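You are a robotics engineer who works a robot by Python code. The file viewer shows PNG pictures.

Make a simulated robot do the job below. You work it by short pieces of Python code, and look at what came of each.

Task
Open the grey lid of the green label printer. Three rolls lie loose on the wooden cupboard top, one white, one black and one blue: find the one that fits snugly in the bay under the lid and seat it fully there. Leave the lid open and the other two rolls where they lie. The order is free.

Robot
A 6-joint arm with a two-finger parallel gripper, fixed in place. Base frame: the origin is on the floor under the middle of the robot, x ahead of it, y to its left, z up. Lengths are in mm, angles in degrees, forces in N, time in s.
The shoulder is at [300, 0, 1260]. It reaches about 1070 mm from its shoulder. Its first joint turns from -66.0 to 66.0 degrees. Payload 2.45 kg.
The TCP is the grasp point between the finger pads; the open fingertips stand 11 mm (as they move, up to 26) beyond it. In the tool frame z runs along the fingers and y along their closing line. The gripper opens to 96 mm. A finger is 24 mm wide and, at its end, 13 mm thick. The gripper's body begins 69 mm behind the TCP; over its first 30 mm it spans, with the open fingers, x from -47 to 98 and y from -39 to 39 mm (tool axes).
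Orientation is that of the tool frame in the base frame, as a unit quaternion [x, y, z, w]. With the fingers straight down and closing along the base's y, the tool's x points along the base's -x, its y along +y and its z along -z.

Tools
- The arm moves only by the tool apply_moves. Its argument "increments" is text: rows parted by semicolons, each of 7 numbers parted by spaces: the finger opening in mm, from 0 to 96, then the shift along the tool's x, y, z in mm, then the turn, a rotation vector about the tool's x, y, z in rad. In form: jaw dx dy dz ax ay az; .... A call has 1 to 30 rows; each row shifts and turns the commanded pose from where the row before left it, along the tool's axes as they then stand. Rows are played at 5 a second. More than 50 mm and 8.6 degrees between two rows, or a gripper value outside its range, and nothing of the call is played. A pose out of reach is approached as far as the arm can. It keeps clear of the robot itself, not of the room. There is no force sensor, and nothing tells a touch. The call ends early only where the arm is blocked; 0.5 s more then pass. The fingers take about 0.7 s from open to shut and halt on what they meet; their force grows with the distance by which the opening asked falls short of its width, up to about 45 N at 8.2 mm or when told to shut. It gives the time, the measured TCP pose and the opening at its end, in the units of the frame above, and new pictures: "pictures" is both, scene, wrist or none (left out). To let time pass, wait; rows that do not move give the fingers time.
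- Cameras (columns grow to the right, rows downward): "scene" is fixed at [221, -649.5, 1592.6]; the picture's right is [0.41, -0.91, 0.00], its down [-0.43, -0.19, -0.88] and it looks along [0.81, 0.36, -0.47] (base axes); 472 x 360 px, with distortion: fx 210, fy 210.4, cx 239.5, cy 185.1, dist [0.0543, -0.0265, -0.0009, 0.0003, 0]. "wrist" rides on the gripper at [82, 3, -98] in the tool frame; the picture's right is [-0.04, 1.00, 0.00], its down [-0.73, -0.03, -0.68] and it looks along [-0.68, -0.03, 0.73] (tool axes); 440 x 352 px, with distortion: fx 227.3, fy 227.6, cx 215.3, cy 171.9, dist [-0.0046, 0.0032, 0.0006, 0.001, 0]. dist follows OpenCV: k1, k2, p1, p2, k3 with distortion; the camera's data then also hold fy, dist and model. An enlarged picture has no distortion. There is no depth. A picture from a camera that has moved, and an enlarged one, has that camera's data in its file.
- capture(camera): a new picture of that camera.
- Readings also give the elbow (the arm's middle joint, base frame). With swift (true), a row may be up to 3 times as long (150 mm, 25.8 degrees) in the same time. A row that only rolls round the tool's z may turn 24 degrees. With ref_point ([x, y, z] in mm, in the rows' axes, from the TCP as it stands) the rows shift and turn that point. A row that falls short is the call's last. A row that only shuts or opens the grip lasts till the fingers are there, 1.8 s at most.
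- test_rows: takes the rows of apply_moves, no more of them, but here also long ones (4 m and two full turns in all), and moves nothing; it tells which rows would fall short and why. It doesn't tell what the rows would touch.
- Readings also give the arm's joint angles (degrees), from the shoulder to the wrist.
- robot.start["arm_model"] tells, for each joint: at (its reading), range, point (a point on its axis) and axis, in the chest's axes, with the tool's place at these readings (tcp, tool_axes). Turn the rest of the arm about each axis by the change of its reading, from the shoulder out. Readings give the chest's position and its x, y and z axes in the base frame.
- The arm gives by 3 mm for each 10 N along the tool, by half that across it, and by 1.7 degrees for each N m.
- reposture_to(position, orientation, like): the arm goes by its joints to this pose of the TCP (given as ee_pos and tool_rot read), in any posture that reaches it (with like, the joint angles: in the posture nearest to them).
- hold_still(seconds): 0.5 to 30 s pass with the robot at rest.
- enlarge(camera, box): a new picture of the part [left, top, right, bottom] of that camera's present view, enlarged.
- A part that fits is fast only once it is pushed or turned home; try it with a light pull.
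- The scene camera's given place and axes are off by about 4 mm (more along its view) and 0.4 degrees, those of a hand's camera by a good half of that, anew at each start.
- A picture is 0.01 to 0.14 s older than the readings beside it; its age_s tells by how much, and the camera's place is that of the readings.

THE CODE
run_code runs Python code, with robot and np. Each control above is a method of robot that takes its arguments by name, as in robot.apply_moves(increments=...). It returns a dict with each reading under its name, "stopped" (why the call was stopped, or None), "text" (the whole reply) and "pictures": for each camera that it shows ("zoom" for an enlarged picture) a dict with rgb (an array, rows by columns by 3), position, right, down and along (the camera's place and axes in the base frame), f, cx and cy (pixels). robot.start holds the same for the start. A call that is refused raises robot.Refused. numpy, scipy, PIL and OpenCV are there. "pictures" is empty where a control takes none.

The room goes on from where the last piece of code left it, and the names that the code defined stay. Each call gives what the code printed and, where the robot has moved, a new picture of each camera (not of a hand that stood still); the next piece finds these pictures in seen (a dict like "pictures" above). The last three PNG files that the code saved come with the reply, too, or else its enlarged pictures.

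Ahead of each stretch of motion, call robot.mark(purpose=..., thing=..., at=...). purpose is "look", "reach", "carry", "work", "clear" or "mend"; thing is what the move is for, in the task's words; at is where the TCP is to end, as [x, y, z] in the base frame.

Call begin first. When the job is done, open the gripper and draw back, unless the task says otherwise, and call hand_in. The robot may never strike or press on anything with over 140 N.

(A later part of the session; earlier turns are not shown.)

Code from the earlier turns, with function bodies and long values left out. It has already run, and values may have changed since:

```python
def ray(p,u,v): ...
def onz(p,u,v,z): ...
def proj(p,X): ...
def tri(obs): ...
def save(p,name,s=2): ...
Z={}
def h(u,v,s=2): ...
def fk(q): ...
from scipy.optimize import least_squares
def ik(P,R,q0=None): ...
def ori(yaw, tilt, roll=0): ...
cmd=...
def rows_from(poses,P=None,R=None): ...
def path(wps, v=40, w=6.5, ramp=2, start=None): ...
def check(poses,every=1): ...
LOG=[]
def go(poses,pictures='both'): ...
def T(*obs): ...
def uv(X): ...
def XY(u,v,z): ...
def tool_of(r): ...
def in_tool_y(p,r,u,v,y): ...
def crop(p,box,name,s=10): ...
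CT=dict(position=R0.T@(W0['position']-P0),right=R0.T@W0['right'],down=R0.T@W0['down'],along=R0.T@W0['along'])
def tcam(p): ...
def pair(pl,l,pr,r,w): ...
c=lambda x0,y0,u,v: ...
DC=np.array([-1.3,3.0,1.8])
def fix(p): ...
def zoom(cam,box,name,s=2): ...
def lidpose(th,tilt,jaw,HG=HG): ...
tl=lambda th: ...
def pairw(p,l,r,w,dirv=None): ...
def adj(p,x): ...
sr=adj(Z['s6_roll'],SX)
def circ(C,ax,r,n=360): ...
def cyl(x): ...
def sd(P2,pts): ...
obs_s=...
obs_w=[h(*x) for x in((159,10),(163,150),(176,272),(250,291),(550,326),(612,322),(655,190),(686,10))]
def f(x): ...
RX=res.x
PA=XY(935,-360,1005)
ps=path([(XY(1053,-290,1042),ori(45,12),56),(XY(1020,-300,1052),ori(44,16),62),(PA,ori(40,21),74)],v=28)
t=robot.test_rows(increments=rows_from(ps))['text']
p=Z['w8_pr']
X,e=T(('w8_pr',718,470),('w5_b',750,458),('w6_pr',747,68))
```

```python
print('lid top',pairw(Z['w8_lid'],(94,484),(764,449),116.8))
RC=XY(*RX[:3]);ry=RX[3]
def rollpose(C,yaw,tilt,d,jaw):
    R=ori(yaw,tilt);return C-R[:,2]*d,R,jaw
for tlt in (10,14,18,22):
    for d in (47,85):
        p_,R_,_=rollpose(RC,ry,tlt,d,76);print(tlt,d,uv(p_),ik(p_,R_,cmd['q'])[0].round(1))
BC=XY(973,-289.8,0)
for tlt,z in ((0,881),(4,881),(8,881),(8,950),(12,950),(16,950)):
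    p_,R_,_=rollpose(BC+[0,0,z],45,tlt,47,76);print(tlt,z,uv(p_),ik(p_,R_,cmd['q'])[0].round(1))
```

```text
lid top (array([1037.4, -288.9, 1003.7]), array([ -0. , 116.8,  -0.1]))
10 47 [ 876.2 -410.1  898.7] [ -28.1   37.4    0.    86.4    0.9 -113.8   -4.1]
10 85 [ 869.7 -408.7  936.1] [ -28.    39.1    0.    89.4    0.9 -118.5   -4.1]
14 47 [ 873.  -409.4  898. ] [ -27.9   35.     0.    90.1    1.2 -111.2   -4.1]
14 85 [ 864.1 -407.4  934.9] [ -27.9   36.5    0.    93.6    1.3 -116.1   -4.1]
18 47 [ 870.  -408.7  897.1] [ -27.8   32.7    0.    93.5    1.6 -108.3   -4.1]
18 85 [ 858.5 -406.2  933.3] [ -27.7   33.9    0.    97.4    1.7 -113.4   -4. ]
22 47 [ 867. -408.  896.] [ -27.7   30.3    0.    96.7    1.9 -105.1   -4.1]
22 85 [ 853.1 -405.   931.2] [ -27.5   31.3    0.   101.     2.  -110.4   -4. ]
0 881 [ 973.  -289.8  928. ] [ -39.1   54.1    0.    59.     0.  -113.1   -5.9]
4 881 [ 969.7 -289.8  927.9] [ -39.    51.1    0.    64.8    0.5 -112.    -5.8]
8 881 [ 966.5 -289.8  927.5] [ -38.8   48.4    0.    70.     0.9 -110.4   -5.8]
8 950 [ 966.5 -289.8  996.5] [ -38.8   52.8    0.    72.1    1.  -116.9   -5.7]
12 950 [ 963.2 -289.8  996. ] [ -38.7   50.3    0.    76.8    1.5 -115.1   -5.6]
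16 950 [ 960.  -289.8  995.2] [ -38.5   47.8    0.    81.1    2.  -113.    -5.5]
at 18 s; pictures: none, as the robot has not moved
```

```python
G1=rollpose(RC,ry,20,82,76)
ps=path([(XY(892,-393,978),ori(35,23),76),G1],v=32)
t=robot.test_rows(increments=rows_from(ps))['text'];print(t,[uv(x[0]) for x in ps])
if t.startswith('every'):
    robot.mark(purpose='reach',thing='white roll',at=G1[0].round().tolist())
    r=go(ps)
    zoom('wrist',[110,0,330,176],'w9_roll')
    zoom('scene',[105,175,165,230],'s9_g')
```

```text
every row is in reach [array([ 928.7, -365.3, 1001.9]), array([ 912.1, -378.9,  993.1]), array([ 891.8, -393.1,  977.8]), array([ 873.9, -401.3,  956.2]), array([ 861.4, -404.7,  936.9]), array([ 856.8, -405.8,  929.5])]
t 19.3 stopped None pos [890.4, 317.7, 930.6] err [-2.4 -1.2  1.1] rot err [ 0.14 -0.    0.05] w 76.0 q [-27.7, 32.3, 0.0, 99.8, 1.8, -111.8, -3.9]
at 19 s; pictures: scene, wrist, w9_roll.png, s9_g.png
```

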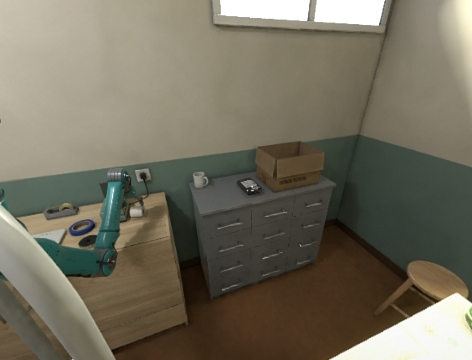

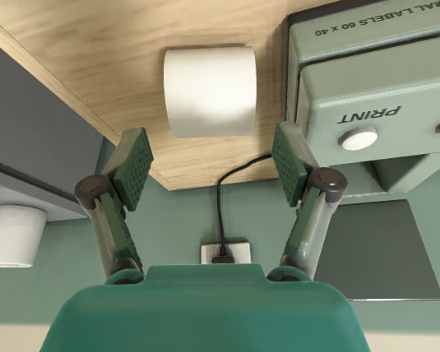

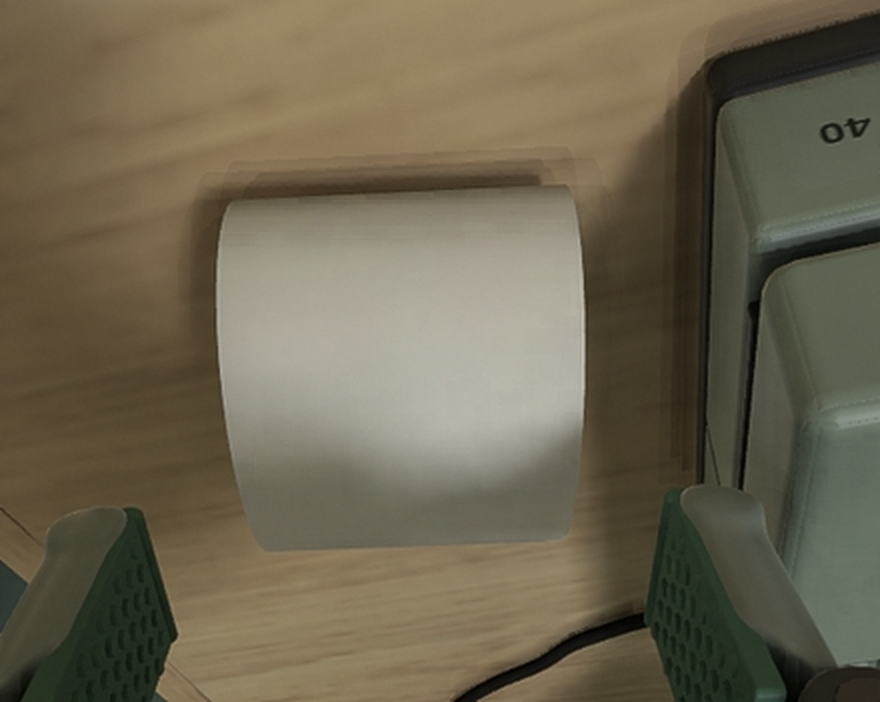

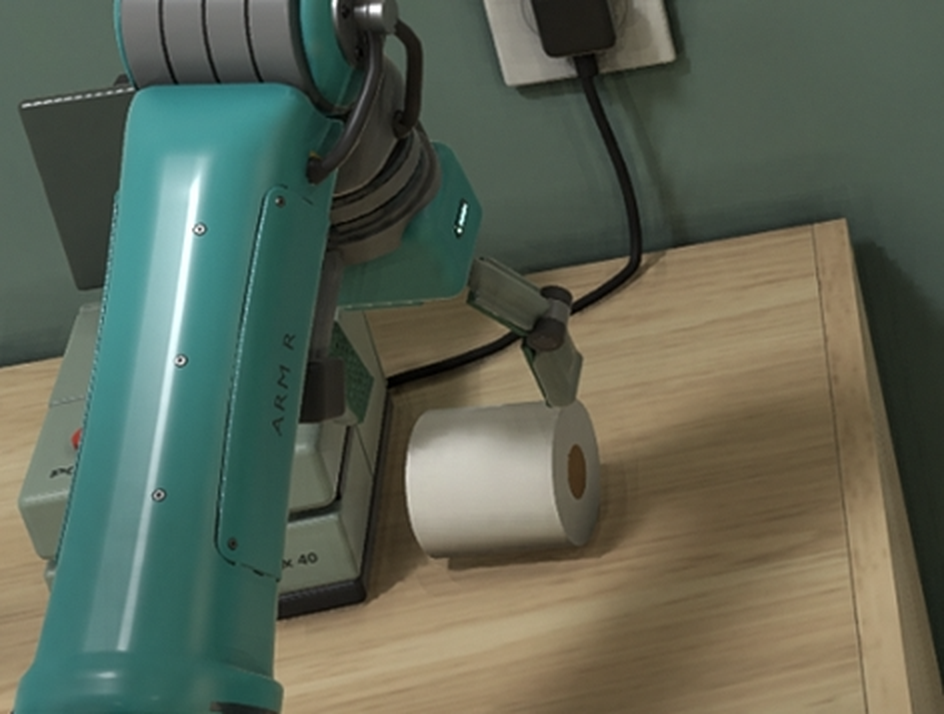

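```python
def cam_at(p,P,R):
    q=dict(p);q['position']=P+R@(CT['position']+DC)
    for k in('right','down','along'):q[k]=R@CT[k]
    return q
from scipy.ndimage import map_coordinates,gaussian_filter
def refine(p,pts,ctr,rng=4):
    g=gaussian_filter(p['rgb'][:,:,2].astype(float),.6);out=[]
    for (x,y),n in zip(pts,ctr):
        n=np.array(n,float);n/=np.linalg.norm(n);t=np.arange(-rng,rng,.1)
        val=map_coordinates(g,[y+t*n[1],x+t*n[0]],order=3);i=np.argmax(np.abs(np.gradient(val)));out.append((x+t[i]*n[0],y+t[i]*n[1]))
    return out
pts=[h(*x) for x in((222,225),(216,300),(226,410),(252,520),(300,550),(400,546),(530,541),(575,510),(584,420),(586,330),(578,220),(530,186),(400,192),(270,199))]
nr=[(1,0)]*4+[(0,1)]*3+[(1,0)]*4+[(0,1)]*3
obs9=refine(Z['w9_roll'],pts,nr)
for cam in (Z['w9_roll'],cam_at(Z['w9_roll'],cmd['P'],cmd['R'])):
    def f(x):
        a,b,c0=cyl(x);A=np.r_[a,b]
        return np.r_[np.array(sd(proj(sr,A),obs_s))*.5,(proj(sr,c0)[0]-h(651,381))*.3,np.array(sd(proj(Z['w1_roll'],A),obs_w))*.3,np.array(sd(proj(cam,A),obs9))*2,(x[2]-x[4]-821)*.5]
    res=least_squares(f,RX,diff_step=1e-4);print(res.x,res.fun.round(1))
    C=XY(*res.x[:3]);print('tool frame',cmd['R'].T@(C-cmd['P']), 'reading',tool_of(LOG[-1])[1].T@(C-tool_of(LOG[-1])[0]))
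RX2=res.x
```

```text
[ 879.988 -411.195  852.05    32.574   33.817   61.64 ] [ 0.7 -0.3 -2.3 -3.  -3.8 -3.6 -2.9 -2.  -1.4  1.8  3.4  3.1  2.2 -1.1
  2.3  0.7  0.3 -1.4 -2.8 -2.4 -1.8 -0.6 -0.4  0.2  0.1  0.6  0.3  1.9
  1.2  2.1  0.1 -0.3  0.3  0.1 -0.9 -0.6 -0.5 -1.4]
tool frame [ 4.078 -0.284 80.915] reading [ 2.103 -0.763 82.862]
[ 882.194 -411.632  852.254   32.62    33.756   61.697] [-0.  -0.5 -1.3 -1.4 -2.2 -2.  -1.9 -1.4 -1.2  0.8  1.5  1.2  0.8 -0.7
  1.2  0.6  0.3  0.1 -0.9 -0.5 -0.9 -0.7 -0.7  0.2  0.1  0.5 -0.1  0.9
  0.3  1.2  0.  -0.3  0.4  0.4 -0.5 -0.3 -0.2 -1.3]
tool frame [ 1.895 -0.239 81.494] reading [-0.079 -0.72  83.443]
at 19 s; pictures: none, as the robot has not moved
```

```python
RC=XY(882.6,-411.7,852.3);ry=32.6
G2=rollpose(RC,ry,14,47.3,73)
ps=path([G2],v=16,w=4)
t=robot.test_rows(increments=rows_from(ps))['text'];print(t,[uv(x[0]) for x in ps])
if t.startswith('every'):
    robot.mark(purpose='reach',thing='white roll',at=G2[0].round().tolist())
    r=go(ps+[(G2[0],G2[1],73),(G2[0],G2[1],55),(G2[0],G2[1],55)])
    zoom('wrist',[110,20,330,196],'w10_roll')
    zoom('scene',[115,185,160,228],'s10_g')
```

```text
every row is in reach [array([ 858.8, -406.3,  925.2]), array([ 864.1, -407.5,  913.8]), array([ 869.4, -408.8,  902.5]), array([ 871.4, -409.2,  898.2])]
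t 21.6 stopped None pos [903.5, 327.1, 900.4] err [-2.1  0.3  2.2] rot err [ 0.01 -0.13  0.06] w 62.0 q [-28.0, 34.7, 0.0, 91.2, 1.2, -111.9, -4.1]
at 22 s; pictures: scene, wrist, w10_roll.png, s10_g.png
```

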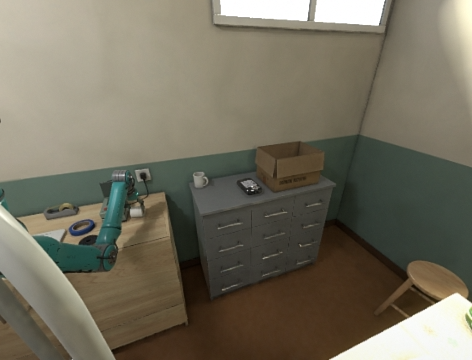

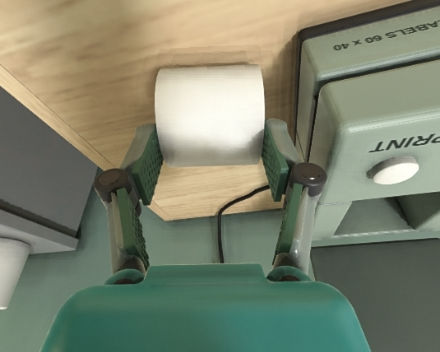

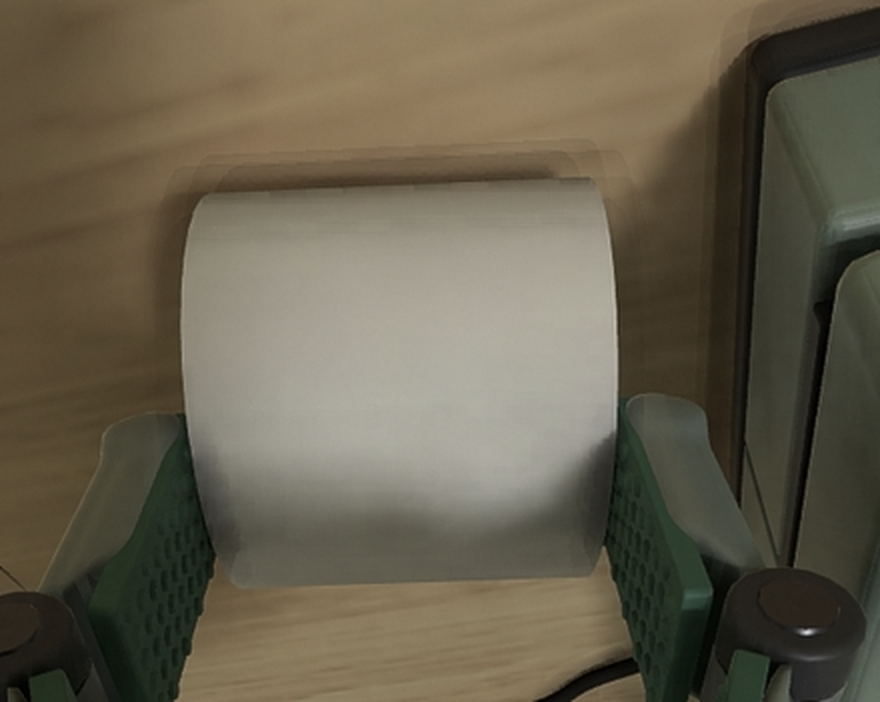

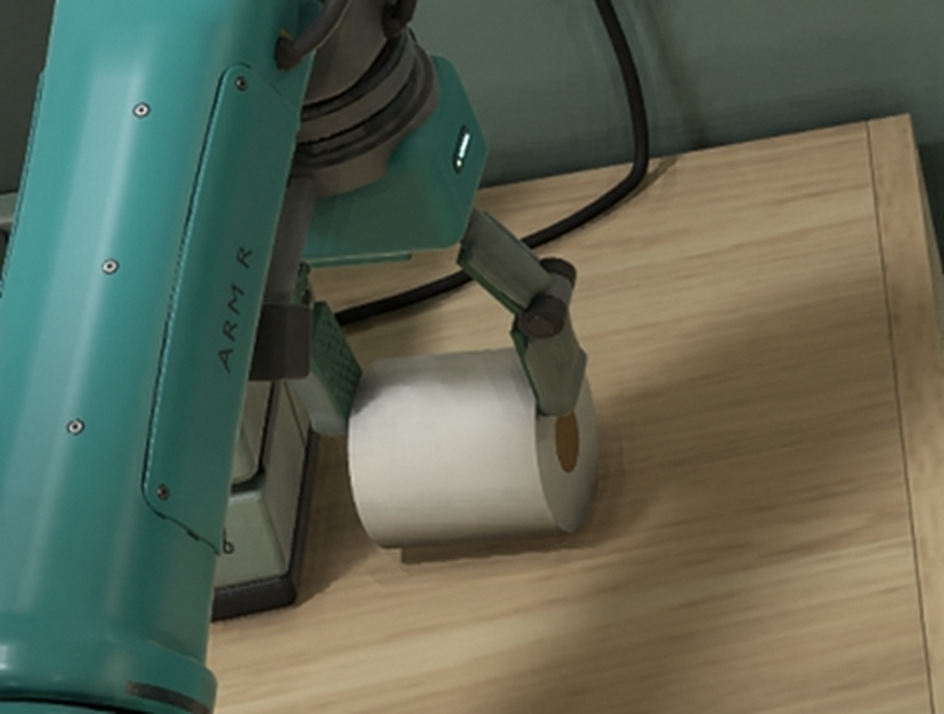

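```python
def fit_in_tool(p,pts,nr,x0=(0,0,47,0,0)):
    cam=cam_at(p,np.zeros(3),np.eye(3));ob=refine(p,[h(*x) for x in pts],nr,3)
    def model(x):
        ax=np.array([x[3],1,x[4]]);ax/=np.linalg.norm(ax);C=np.array(x[:3])
        return np.r_[circ(C-ax*31,ax,33.8),circ(C+ax*31,ax,33.8)]
    res=least_squares(lambda x:np.array(sd(proj(cam,model(x-10)),ob)),np.array(x0)+10.,diff_step=1e-4,x_scale=[1,1,1,.02,.02])
    x=res.x-10;print('roll in tool',x[:3],'axis deg',np.degrees(x[3:]),res.fun.round(1));return x
pts10=((188,230),(181,310),(185,390),(260,588),(400,583),(570,577),(618,380),(615,280),(603,210),(560,179),(400,186),(240,193))
nr10=[(1,0)]*3+[(0,1)]*3+[(1,0)]*3+[(0,1)]*3
xt=fit_in_tool(Z['w10_roll'],pts10,nr10)
def rp(u,v,z,yaw,tilt,jaw=55):
    R=ori(yaw,tilt);return XY(u,v,z)-R@xt[:3],R,jaw
wp=[rp(883,-412,900,32.6,21),rp(897,-395,952,35,25),rp(945,-325,970,42,21),rp(973,-289.8,950,45,14)]
ps=path(wp,v=30)
for x in ps: print(uv(x[0]+x[1]@xt[:3]))
check(ps,2)
```

```text
roll in tool [-0.412  0.028 48.03 ] axis deg [0.054 0.07 ] [-0.1  0.3  0.2 -0.2 -0.2 -0.3  0.1  0.3  0.  -0.3  0.1 -0.3]
[ 882.7 -412.2  860.2]
[ 882.1 -412.7  883.3]
[ 884.5 -409.9  914.2]
[ 892.3 -400.6  942.9]
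[ 904.7 -382.7  962.7]
[ 920.8 -358.3  971.7]
[ 939.2 -332.5  971.7]
[ 956.3 -310.   963.4]
[ 968.5 -295.2  953.8]
[ 973.  -289.8  950. ]
0 [905. 326. 906.] [ -28.   35.    0.   92.    1. -111.   -4.] 0.0 elbow [554. 135. 918.]
2 [900. 325. 959.] [ -28.   35.    0.   99.    2. -112.   -4.] 0.0 elbow [555. 135. 918.]
4 [ 894.  357. 1006.] [ -30.   39.    0.  100.    3. -115.   -5.] 0.0 elbow [569. 157. 939.]
6 [ 886.  417. 1016.] [ -35.   43.    0.   93.    3. -115.   -5.] 0.0 elbow [576. 192. 965.]
8 [ 884.  467. 1000.] [ -38.   48.    0.   81.    2. -114.   -5.] 0.0 elbow [583. 223. 994.]
9 [884. 475. 997.] [ -39.   49.    0.   79.    2. -114.   -6.] 0.0 elbow [ 584.  228. 1000.]
every row is in reach
at 22 s; pictures: scene, wrist
```

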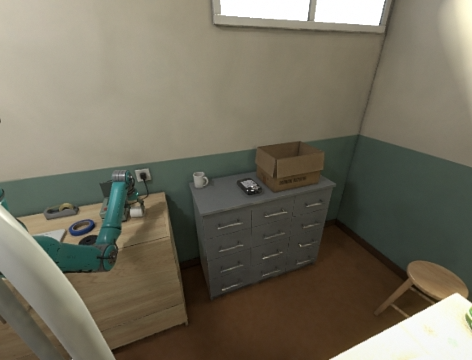

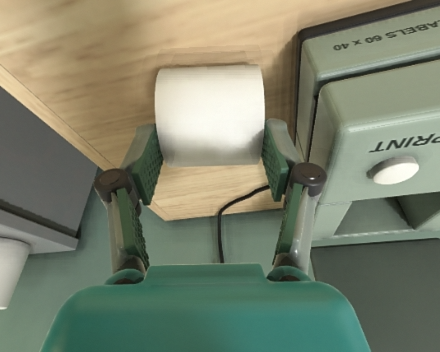

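```python
wp=[rp(883,-412,900,32.6,21.5),rp(897,-395,952,35,26.5),rp(945,-325,969,42,22.5),rp(973,-289.8,948,45,15)]
ps=path(wp,v=28)
t=robot.test_rows(increments=rows_from(ps))['text'];print(t)
if t.startswith('every'):
    robot.mark(purpose='carry',thing='white roll',at=ps[-1][0].round().tolist())
    r=go(ps)
    zoom('wrist',[110,0,330,176],'w11_roll')
    zoom('scene',[85,170,150,230],'s11_g')
```

```text
every row is in reach
t 24.9 stopped None pos [884.9, 472.6, 995.0] err [ 1.  -1.4  0.7] rot err [ 0.21  0.16 -0.12] w 62.0 q [-38.4, 48.4, 0.0, 80.6, 2.1, -113.9, -5.3]
at 25 s; pictures: scene, wrist, w11_roll.png, s11_g.png
```

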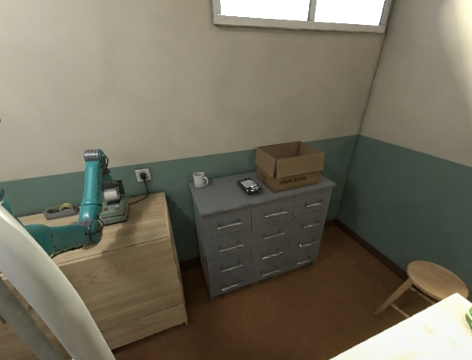

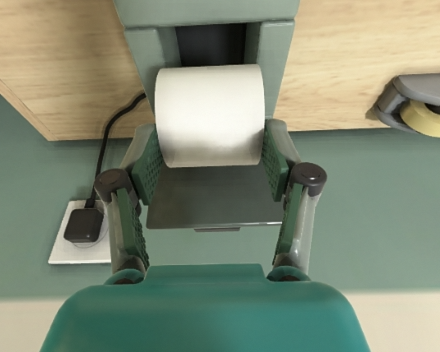

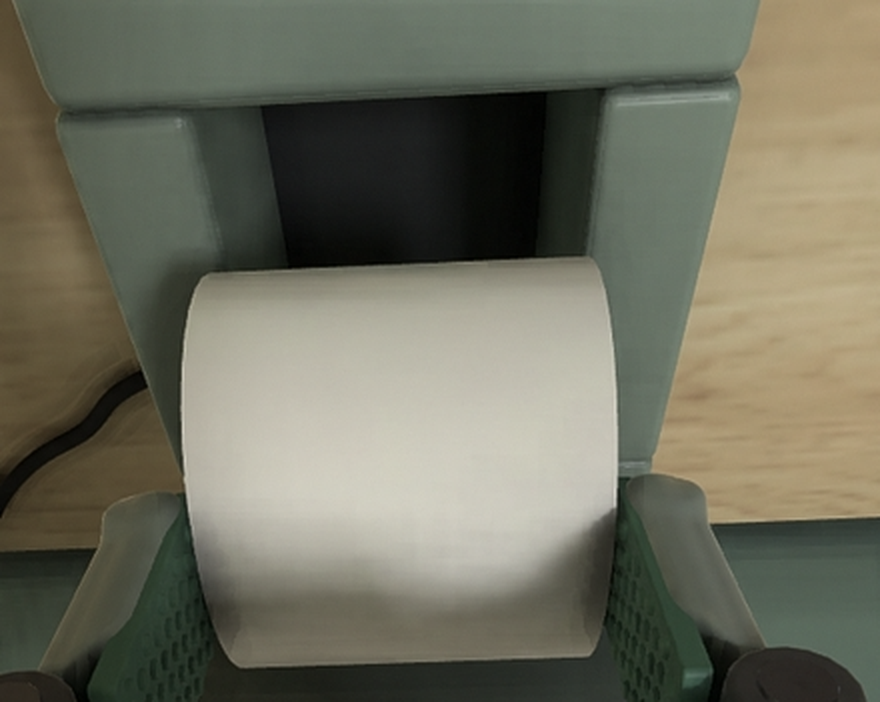

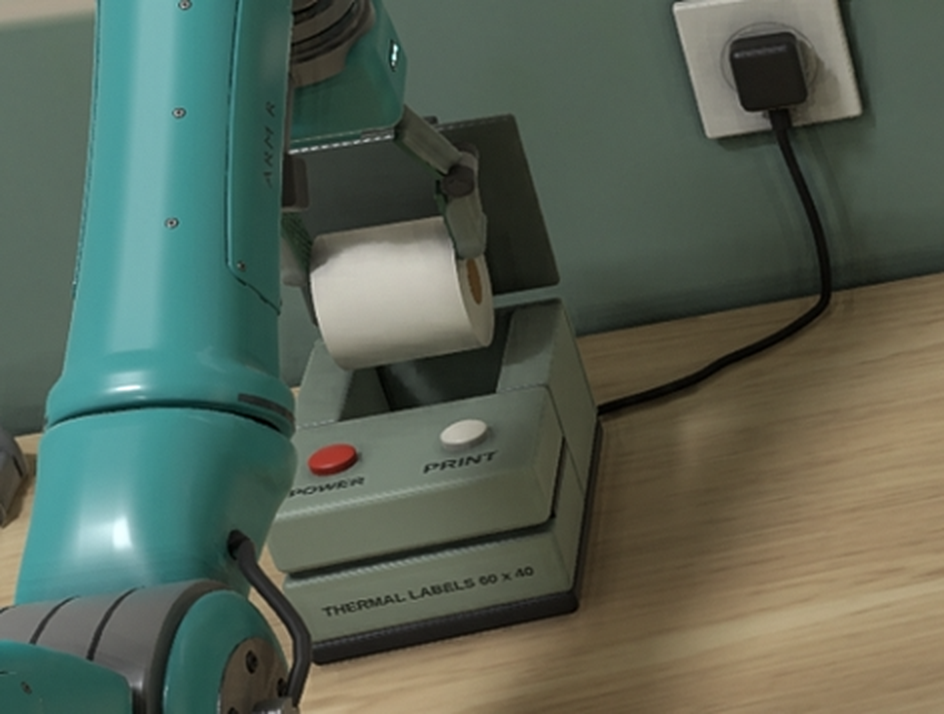

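```python
xt2=fit_in_tool(Z['w11_roll'],[(a,b+80) for a,b in pts10],nr10)
cam=cam_at(Z['w11_roll'],cmd['P'],cmd['R'])
print('outer',pairw(cam,(57,117),(741,88),115.6))
for z in (905,):
    print([uv(onz(cam,*h(*x),z)) for x in ((192,110),(222,262),(602,90),(587,250),(57,117),(741,88),(183,470),(653,462))])
print('floor lines',[uv(onz(cam,*h(*x),833)) for x in ((262,107),(288,262),(546,95),(537,255))])
```

```text
roll in tool [-0.412  0.013 48.   ] axis deg [-0.007  0.081] [-0.   0.4  0.3 -0.3 -0.3 -0.4  0.2  0.4  0.1 -0.3 -0.3 -0.3]
outer (array([ 932.9, -289.6,  902. ]), array([  0.6, 115.6,   0.3]))
[array([ 931.1, -323.4,  905. ]), array([ 958.3, -324.6,  905. ]), array([ 931.1, -255.5,  905. ]), array([ 959.1, -254.8,  905. ]), array([ 931.2, -346.2,  905. ]), array([ 931.9, -232.7,  905. ]), array([1011.5, -346.3,  905. ]), array([1014.6, -232.6,  905. ])]
floor lines [array([ 964.4, -324.1,  833. ]), array([1004.4, -324.5,  833. ]), array([ 964.8, -256.1,  833. ]), array([1005.6, -255.6,  833. ])]
at 25 s; pictures: none, as the robot has not moved
```

```python
ps=path([rp(973,-289.8,915,45,9),rp(973,-289.8,880.8,45,2)],v=12,w=4)
t=robot.test_rows(increments=rows_from(ps))['text'];print(t,len(ps))
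if t.startswith('every'):
    robot.mark(purpose='carry',thing='white roll',at=ps[-1][0].round().tolist())
    r=go(ps)
    zoom('wrist',[110,0,330,176],'w12_roll')
    zoom('scene',[92,180,142,225],'s12_g')
```

```text
every row is in reach 8
t 26.8 stopped None pos [892.0, 481.8, 930.4] err [0.5 0.2 1.6] rot err [-0.27  0.15 -0.08] w 62.0 q [-39.1, 52.7, 0.0, 62.6, 0.1, -113.5, -5.8]
at 27 s; pictures: scene, wrist, w12_roll.png, s12_g.png
```

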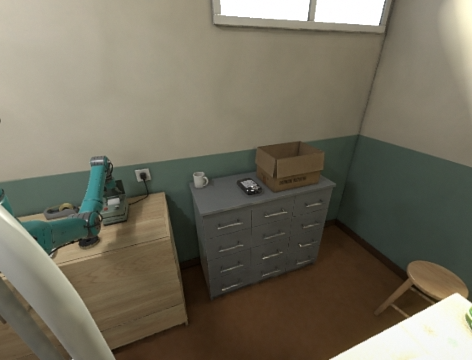

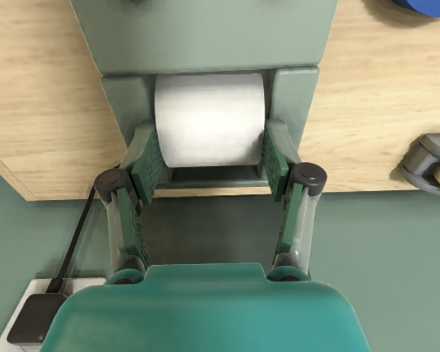

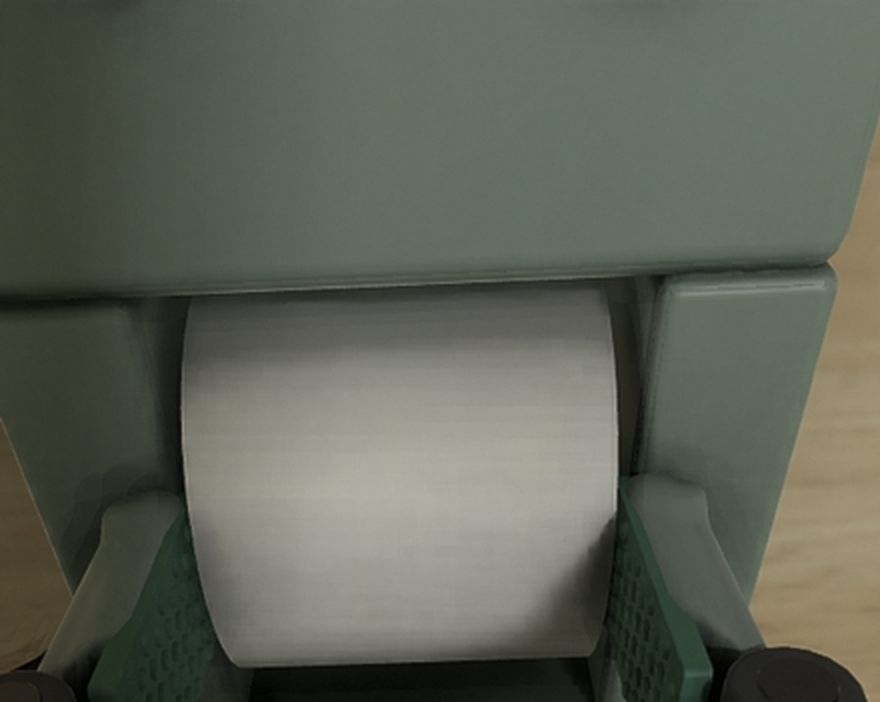

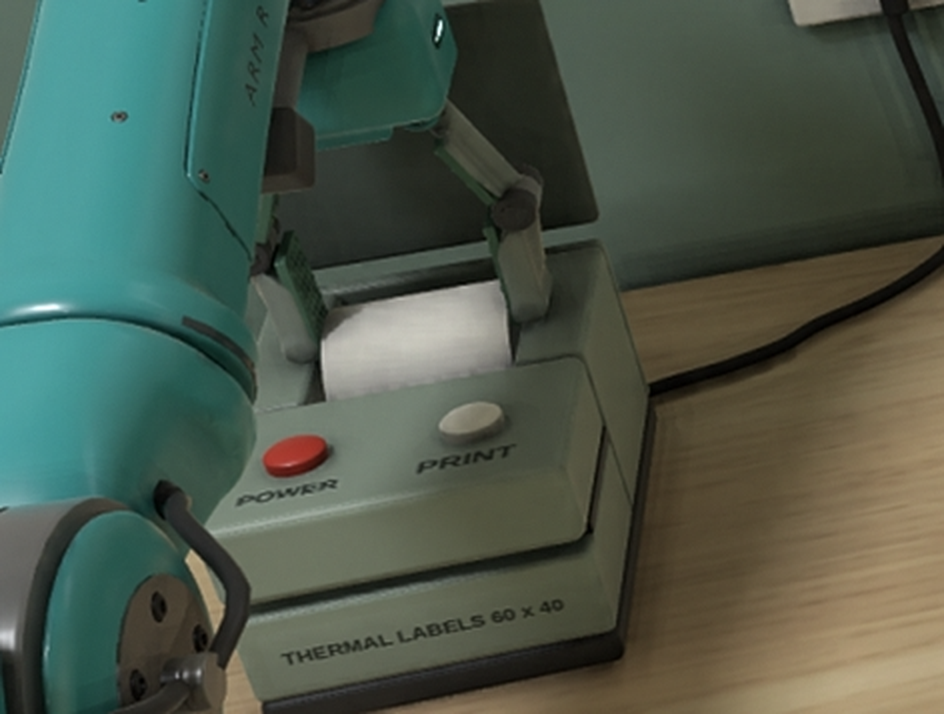

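```python
robot.mark(purpose='clear',thing='white roll',at=cmd['P'].round().tolist())
r=go([(cmd['P'],cmd['R'],66),(cmd['P'],cmd['R'],76)])
zoom('wrist',[110,0,330,176],'w13_roll')
zoom('scene',[92,180,142,225],'s13_g')
```

```text
t 28.8 stopped None pos [891.0, 481.6, 929.7] err [-0.5  0.   0.9] rot err [-0.27  0.15 -0.08] w 76.1 q [-39.2, 52.6, 0.0, 62.6, 0.1, -113.5, -5.7]
at 29 s; pictures: scene, wrist, w13_roll.png, s13_g.png
```

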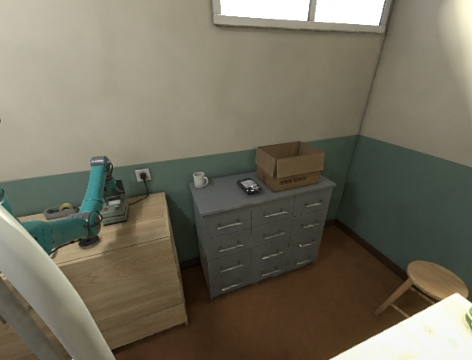

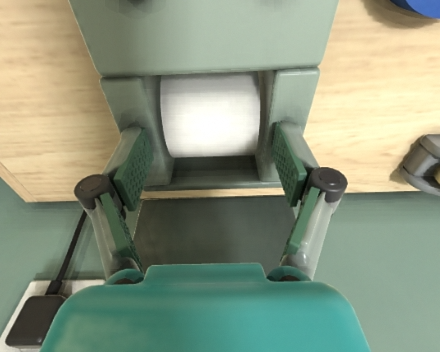

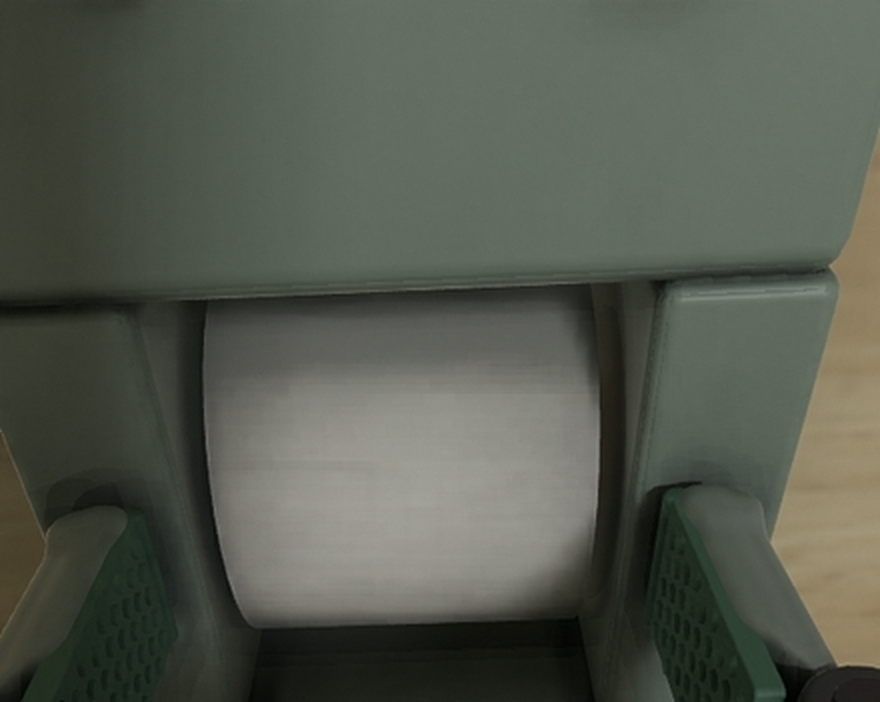

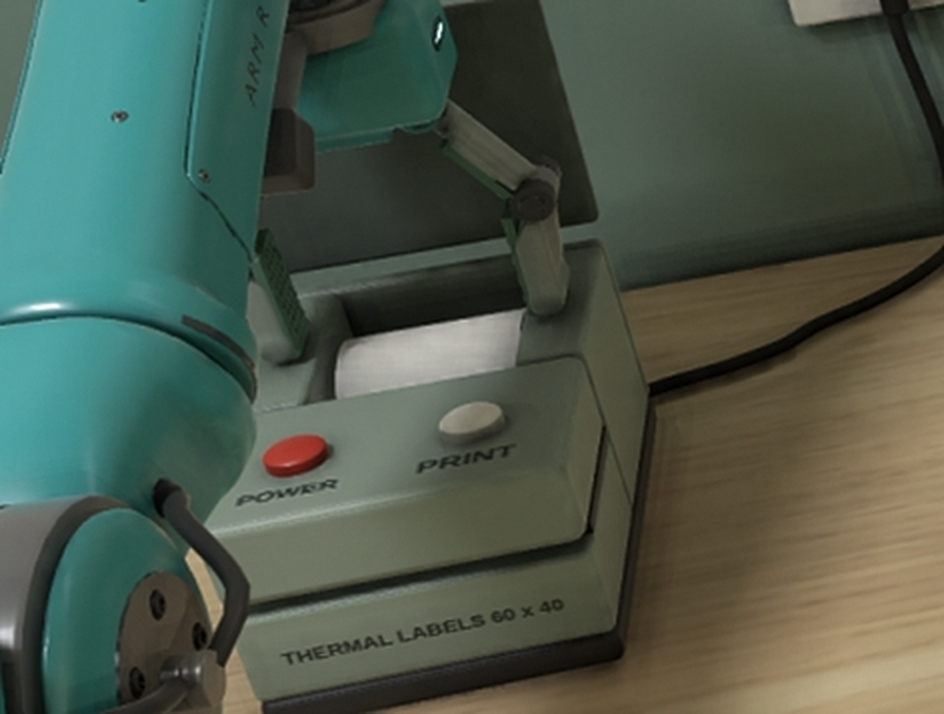

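```python
pts13=((204,330),(203,400),(210,500),(228,590),(280,628),(400,624),(550,619),(590,580),(599,500),(601,420),(597,330))
nr13=[(1,0)]*4+[(0,1)]*3+[(1,0)]*4
x=fit_in_tool(Z['w13_roll'],pts13,nr13,x0=(0,0,62,0,0))
print('roll centre',uv(cmd['P']+cmd['R']@x[:3]),'bottom',(cmd['P']+cmd['R']@x[:3])[2]-33.8)
ps=path([(XY(962,-290,965),ori(45,12),84),(XY(915,-292,1020),ori(45,28),96)],v=30)
check(ps)
```

```text
roll in tool [-3.957 -0.616 63.467] axis deg [-0.321  0.916] [-0.1  0.1 -0.2  0.1  0.4  0.  -0.3 -0.1 -0.5 -0.4  0.9]
roll centre [ 977.1 -290.4  865.5] bottom 831.6959169553462
0 [891. 481. 935.] [ -39.   52.    0.   65.    0. -113.   -6.] 0.0 elbow [ 592.  237. 1017.]
1 [888. 478. 953.] [ -39.   50.    0.   72.    1. -113.   -6.] 0.0 elbow [ 585.  230. 1003.]
2 [881. 471. 976.] [ -38.   46.    0.   81.    2. -112.   -6.] 0.0 elbow [575. 219. 984.]
3 [869. 458. 997.] [ -38.   43.    0.   90.    3. -112.   -6.] 0.0 elbow [563. 206. 963.]
4 [ 858.  445. 1014.] [ -38.   40.    0.   97.    4. -112.   -5.] 0.0 elbow [554. 196. 948.]
5 [ 853.  441. 1020.] [ -37.   40.    0.  100.    4. -111.   -5.] 0.0 elbow [551. 192. 943.]
every row is in reach
at 29 s; pictures: scene, wrist
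```

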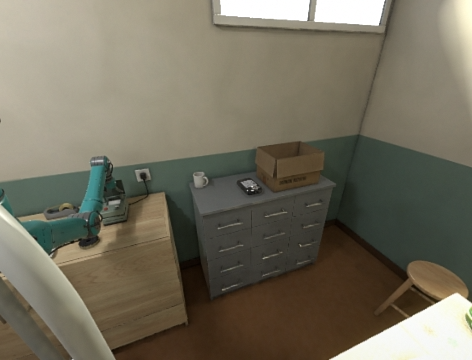

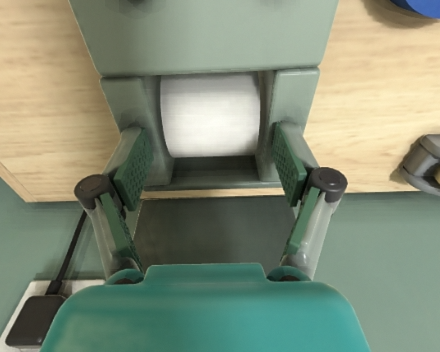

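```python
robot.mark(purpose='clear',thing='white roll',at=ps[-1][0].round().tolist())
r=go(ps)
zoom('wrist',[100,0,340,192],'w14')
zoom('scene',[40,165,170,260],'s14')
```

```text
t 30.4 stopped None pos [853.1, 441.2, 1020.5] err [-0.4  0.7  0.5] rot err [0.14 0.38 0.03] w 95.5 q [-37.5, 39.7, 0.0, 100.2, 3.9, -112.1, -5.0]
at 30 s; pictures: scene, wrist, w14.png, s14.png
```

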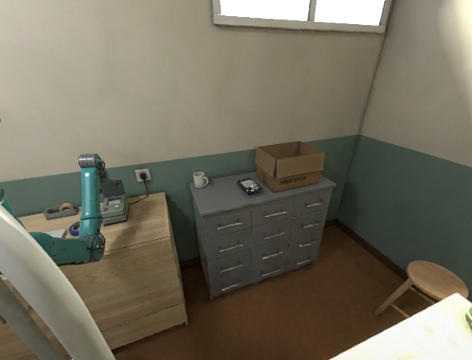

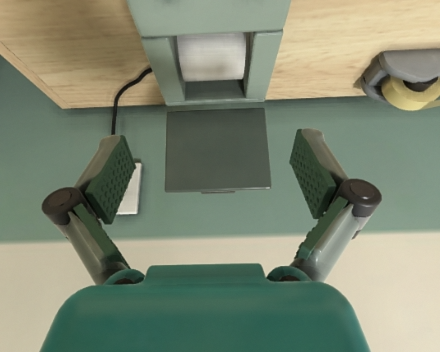

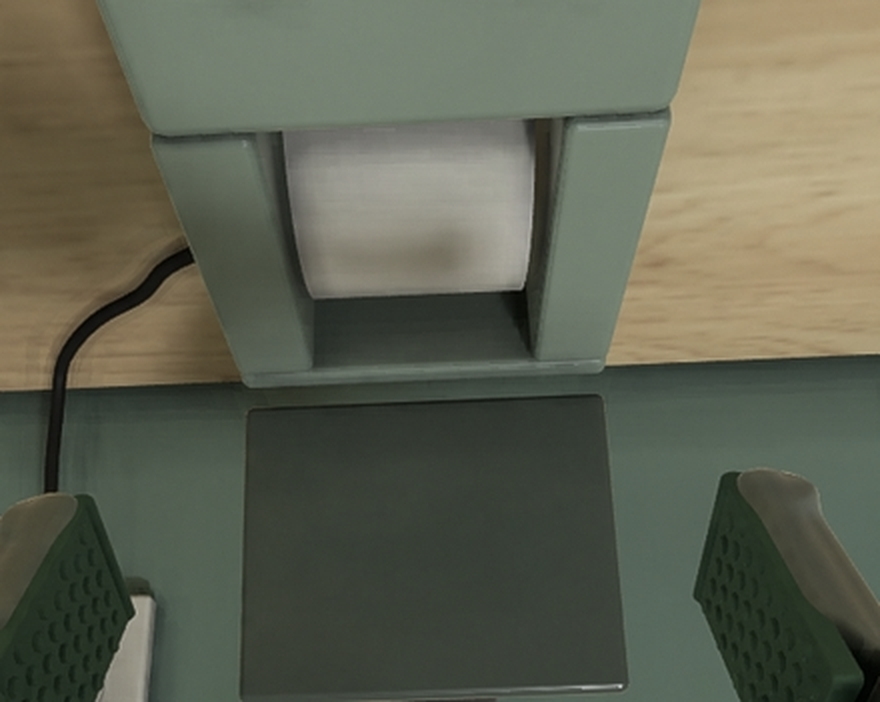

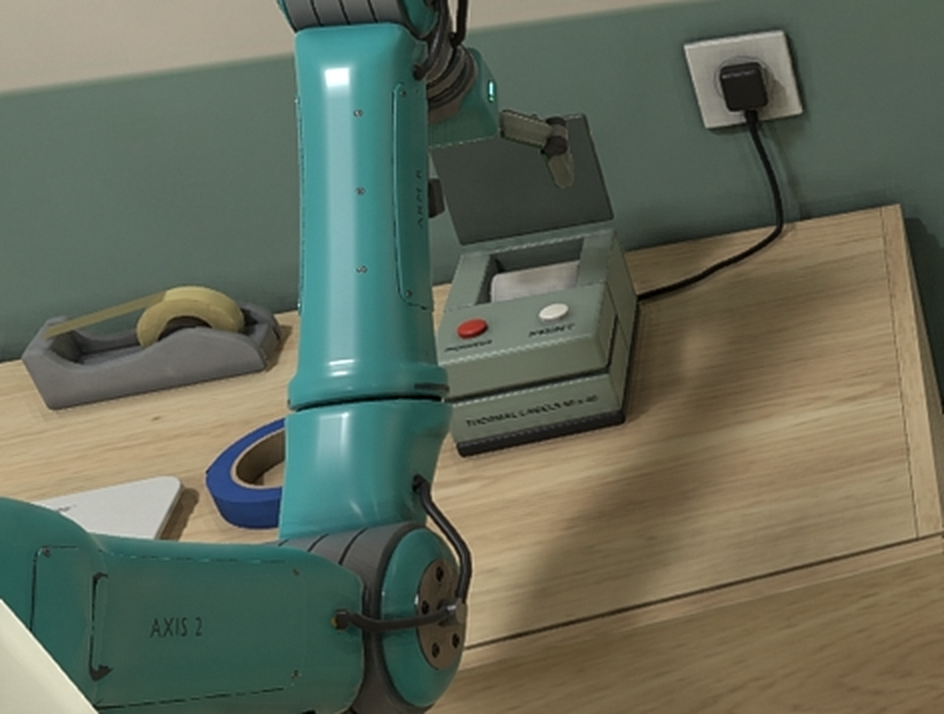

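Request:
hand_in()

```text
Handed in.
```

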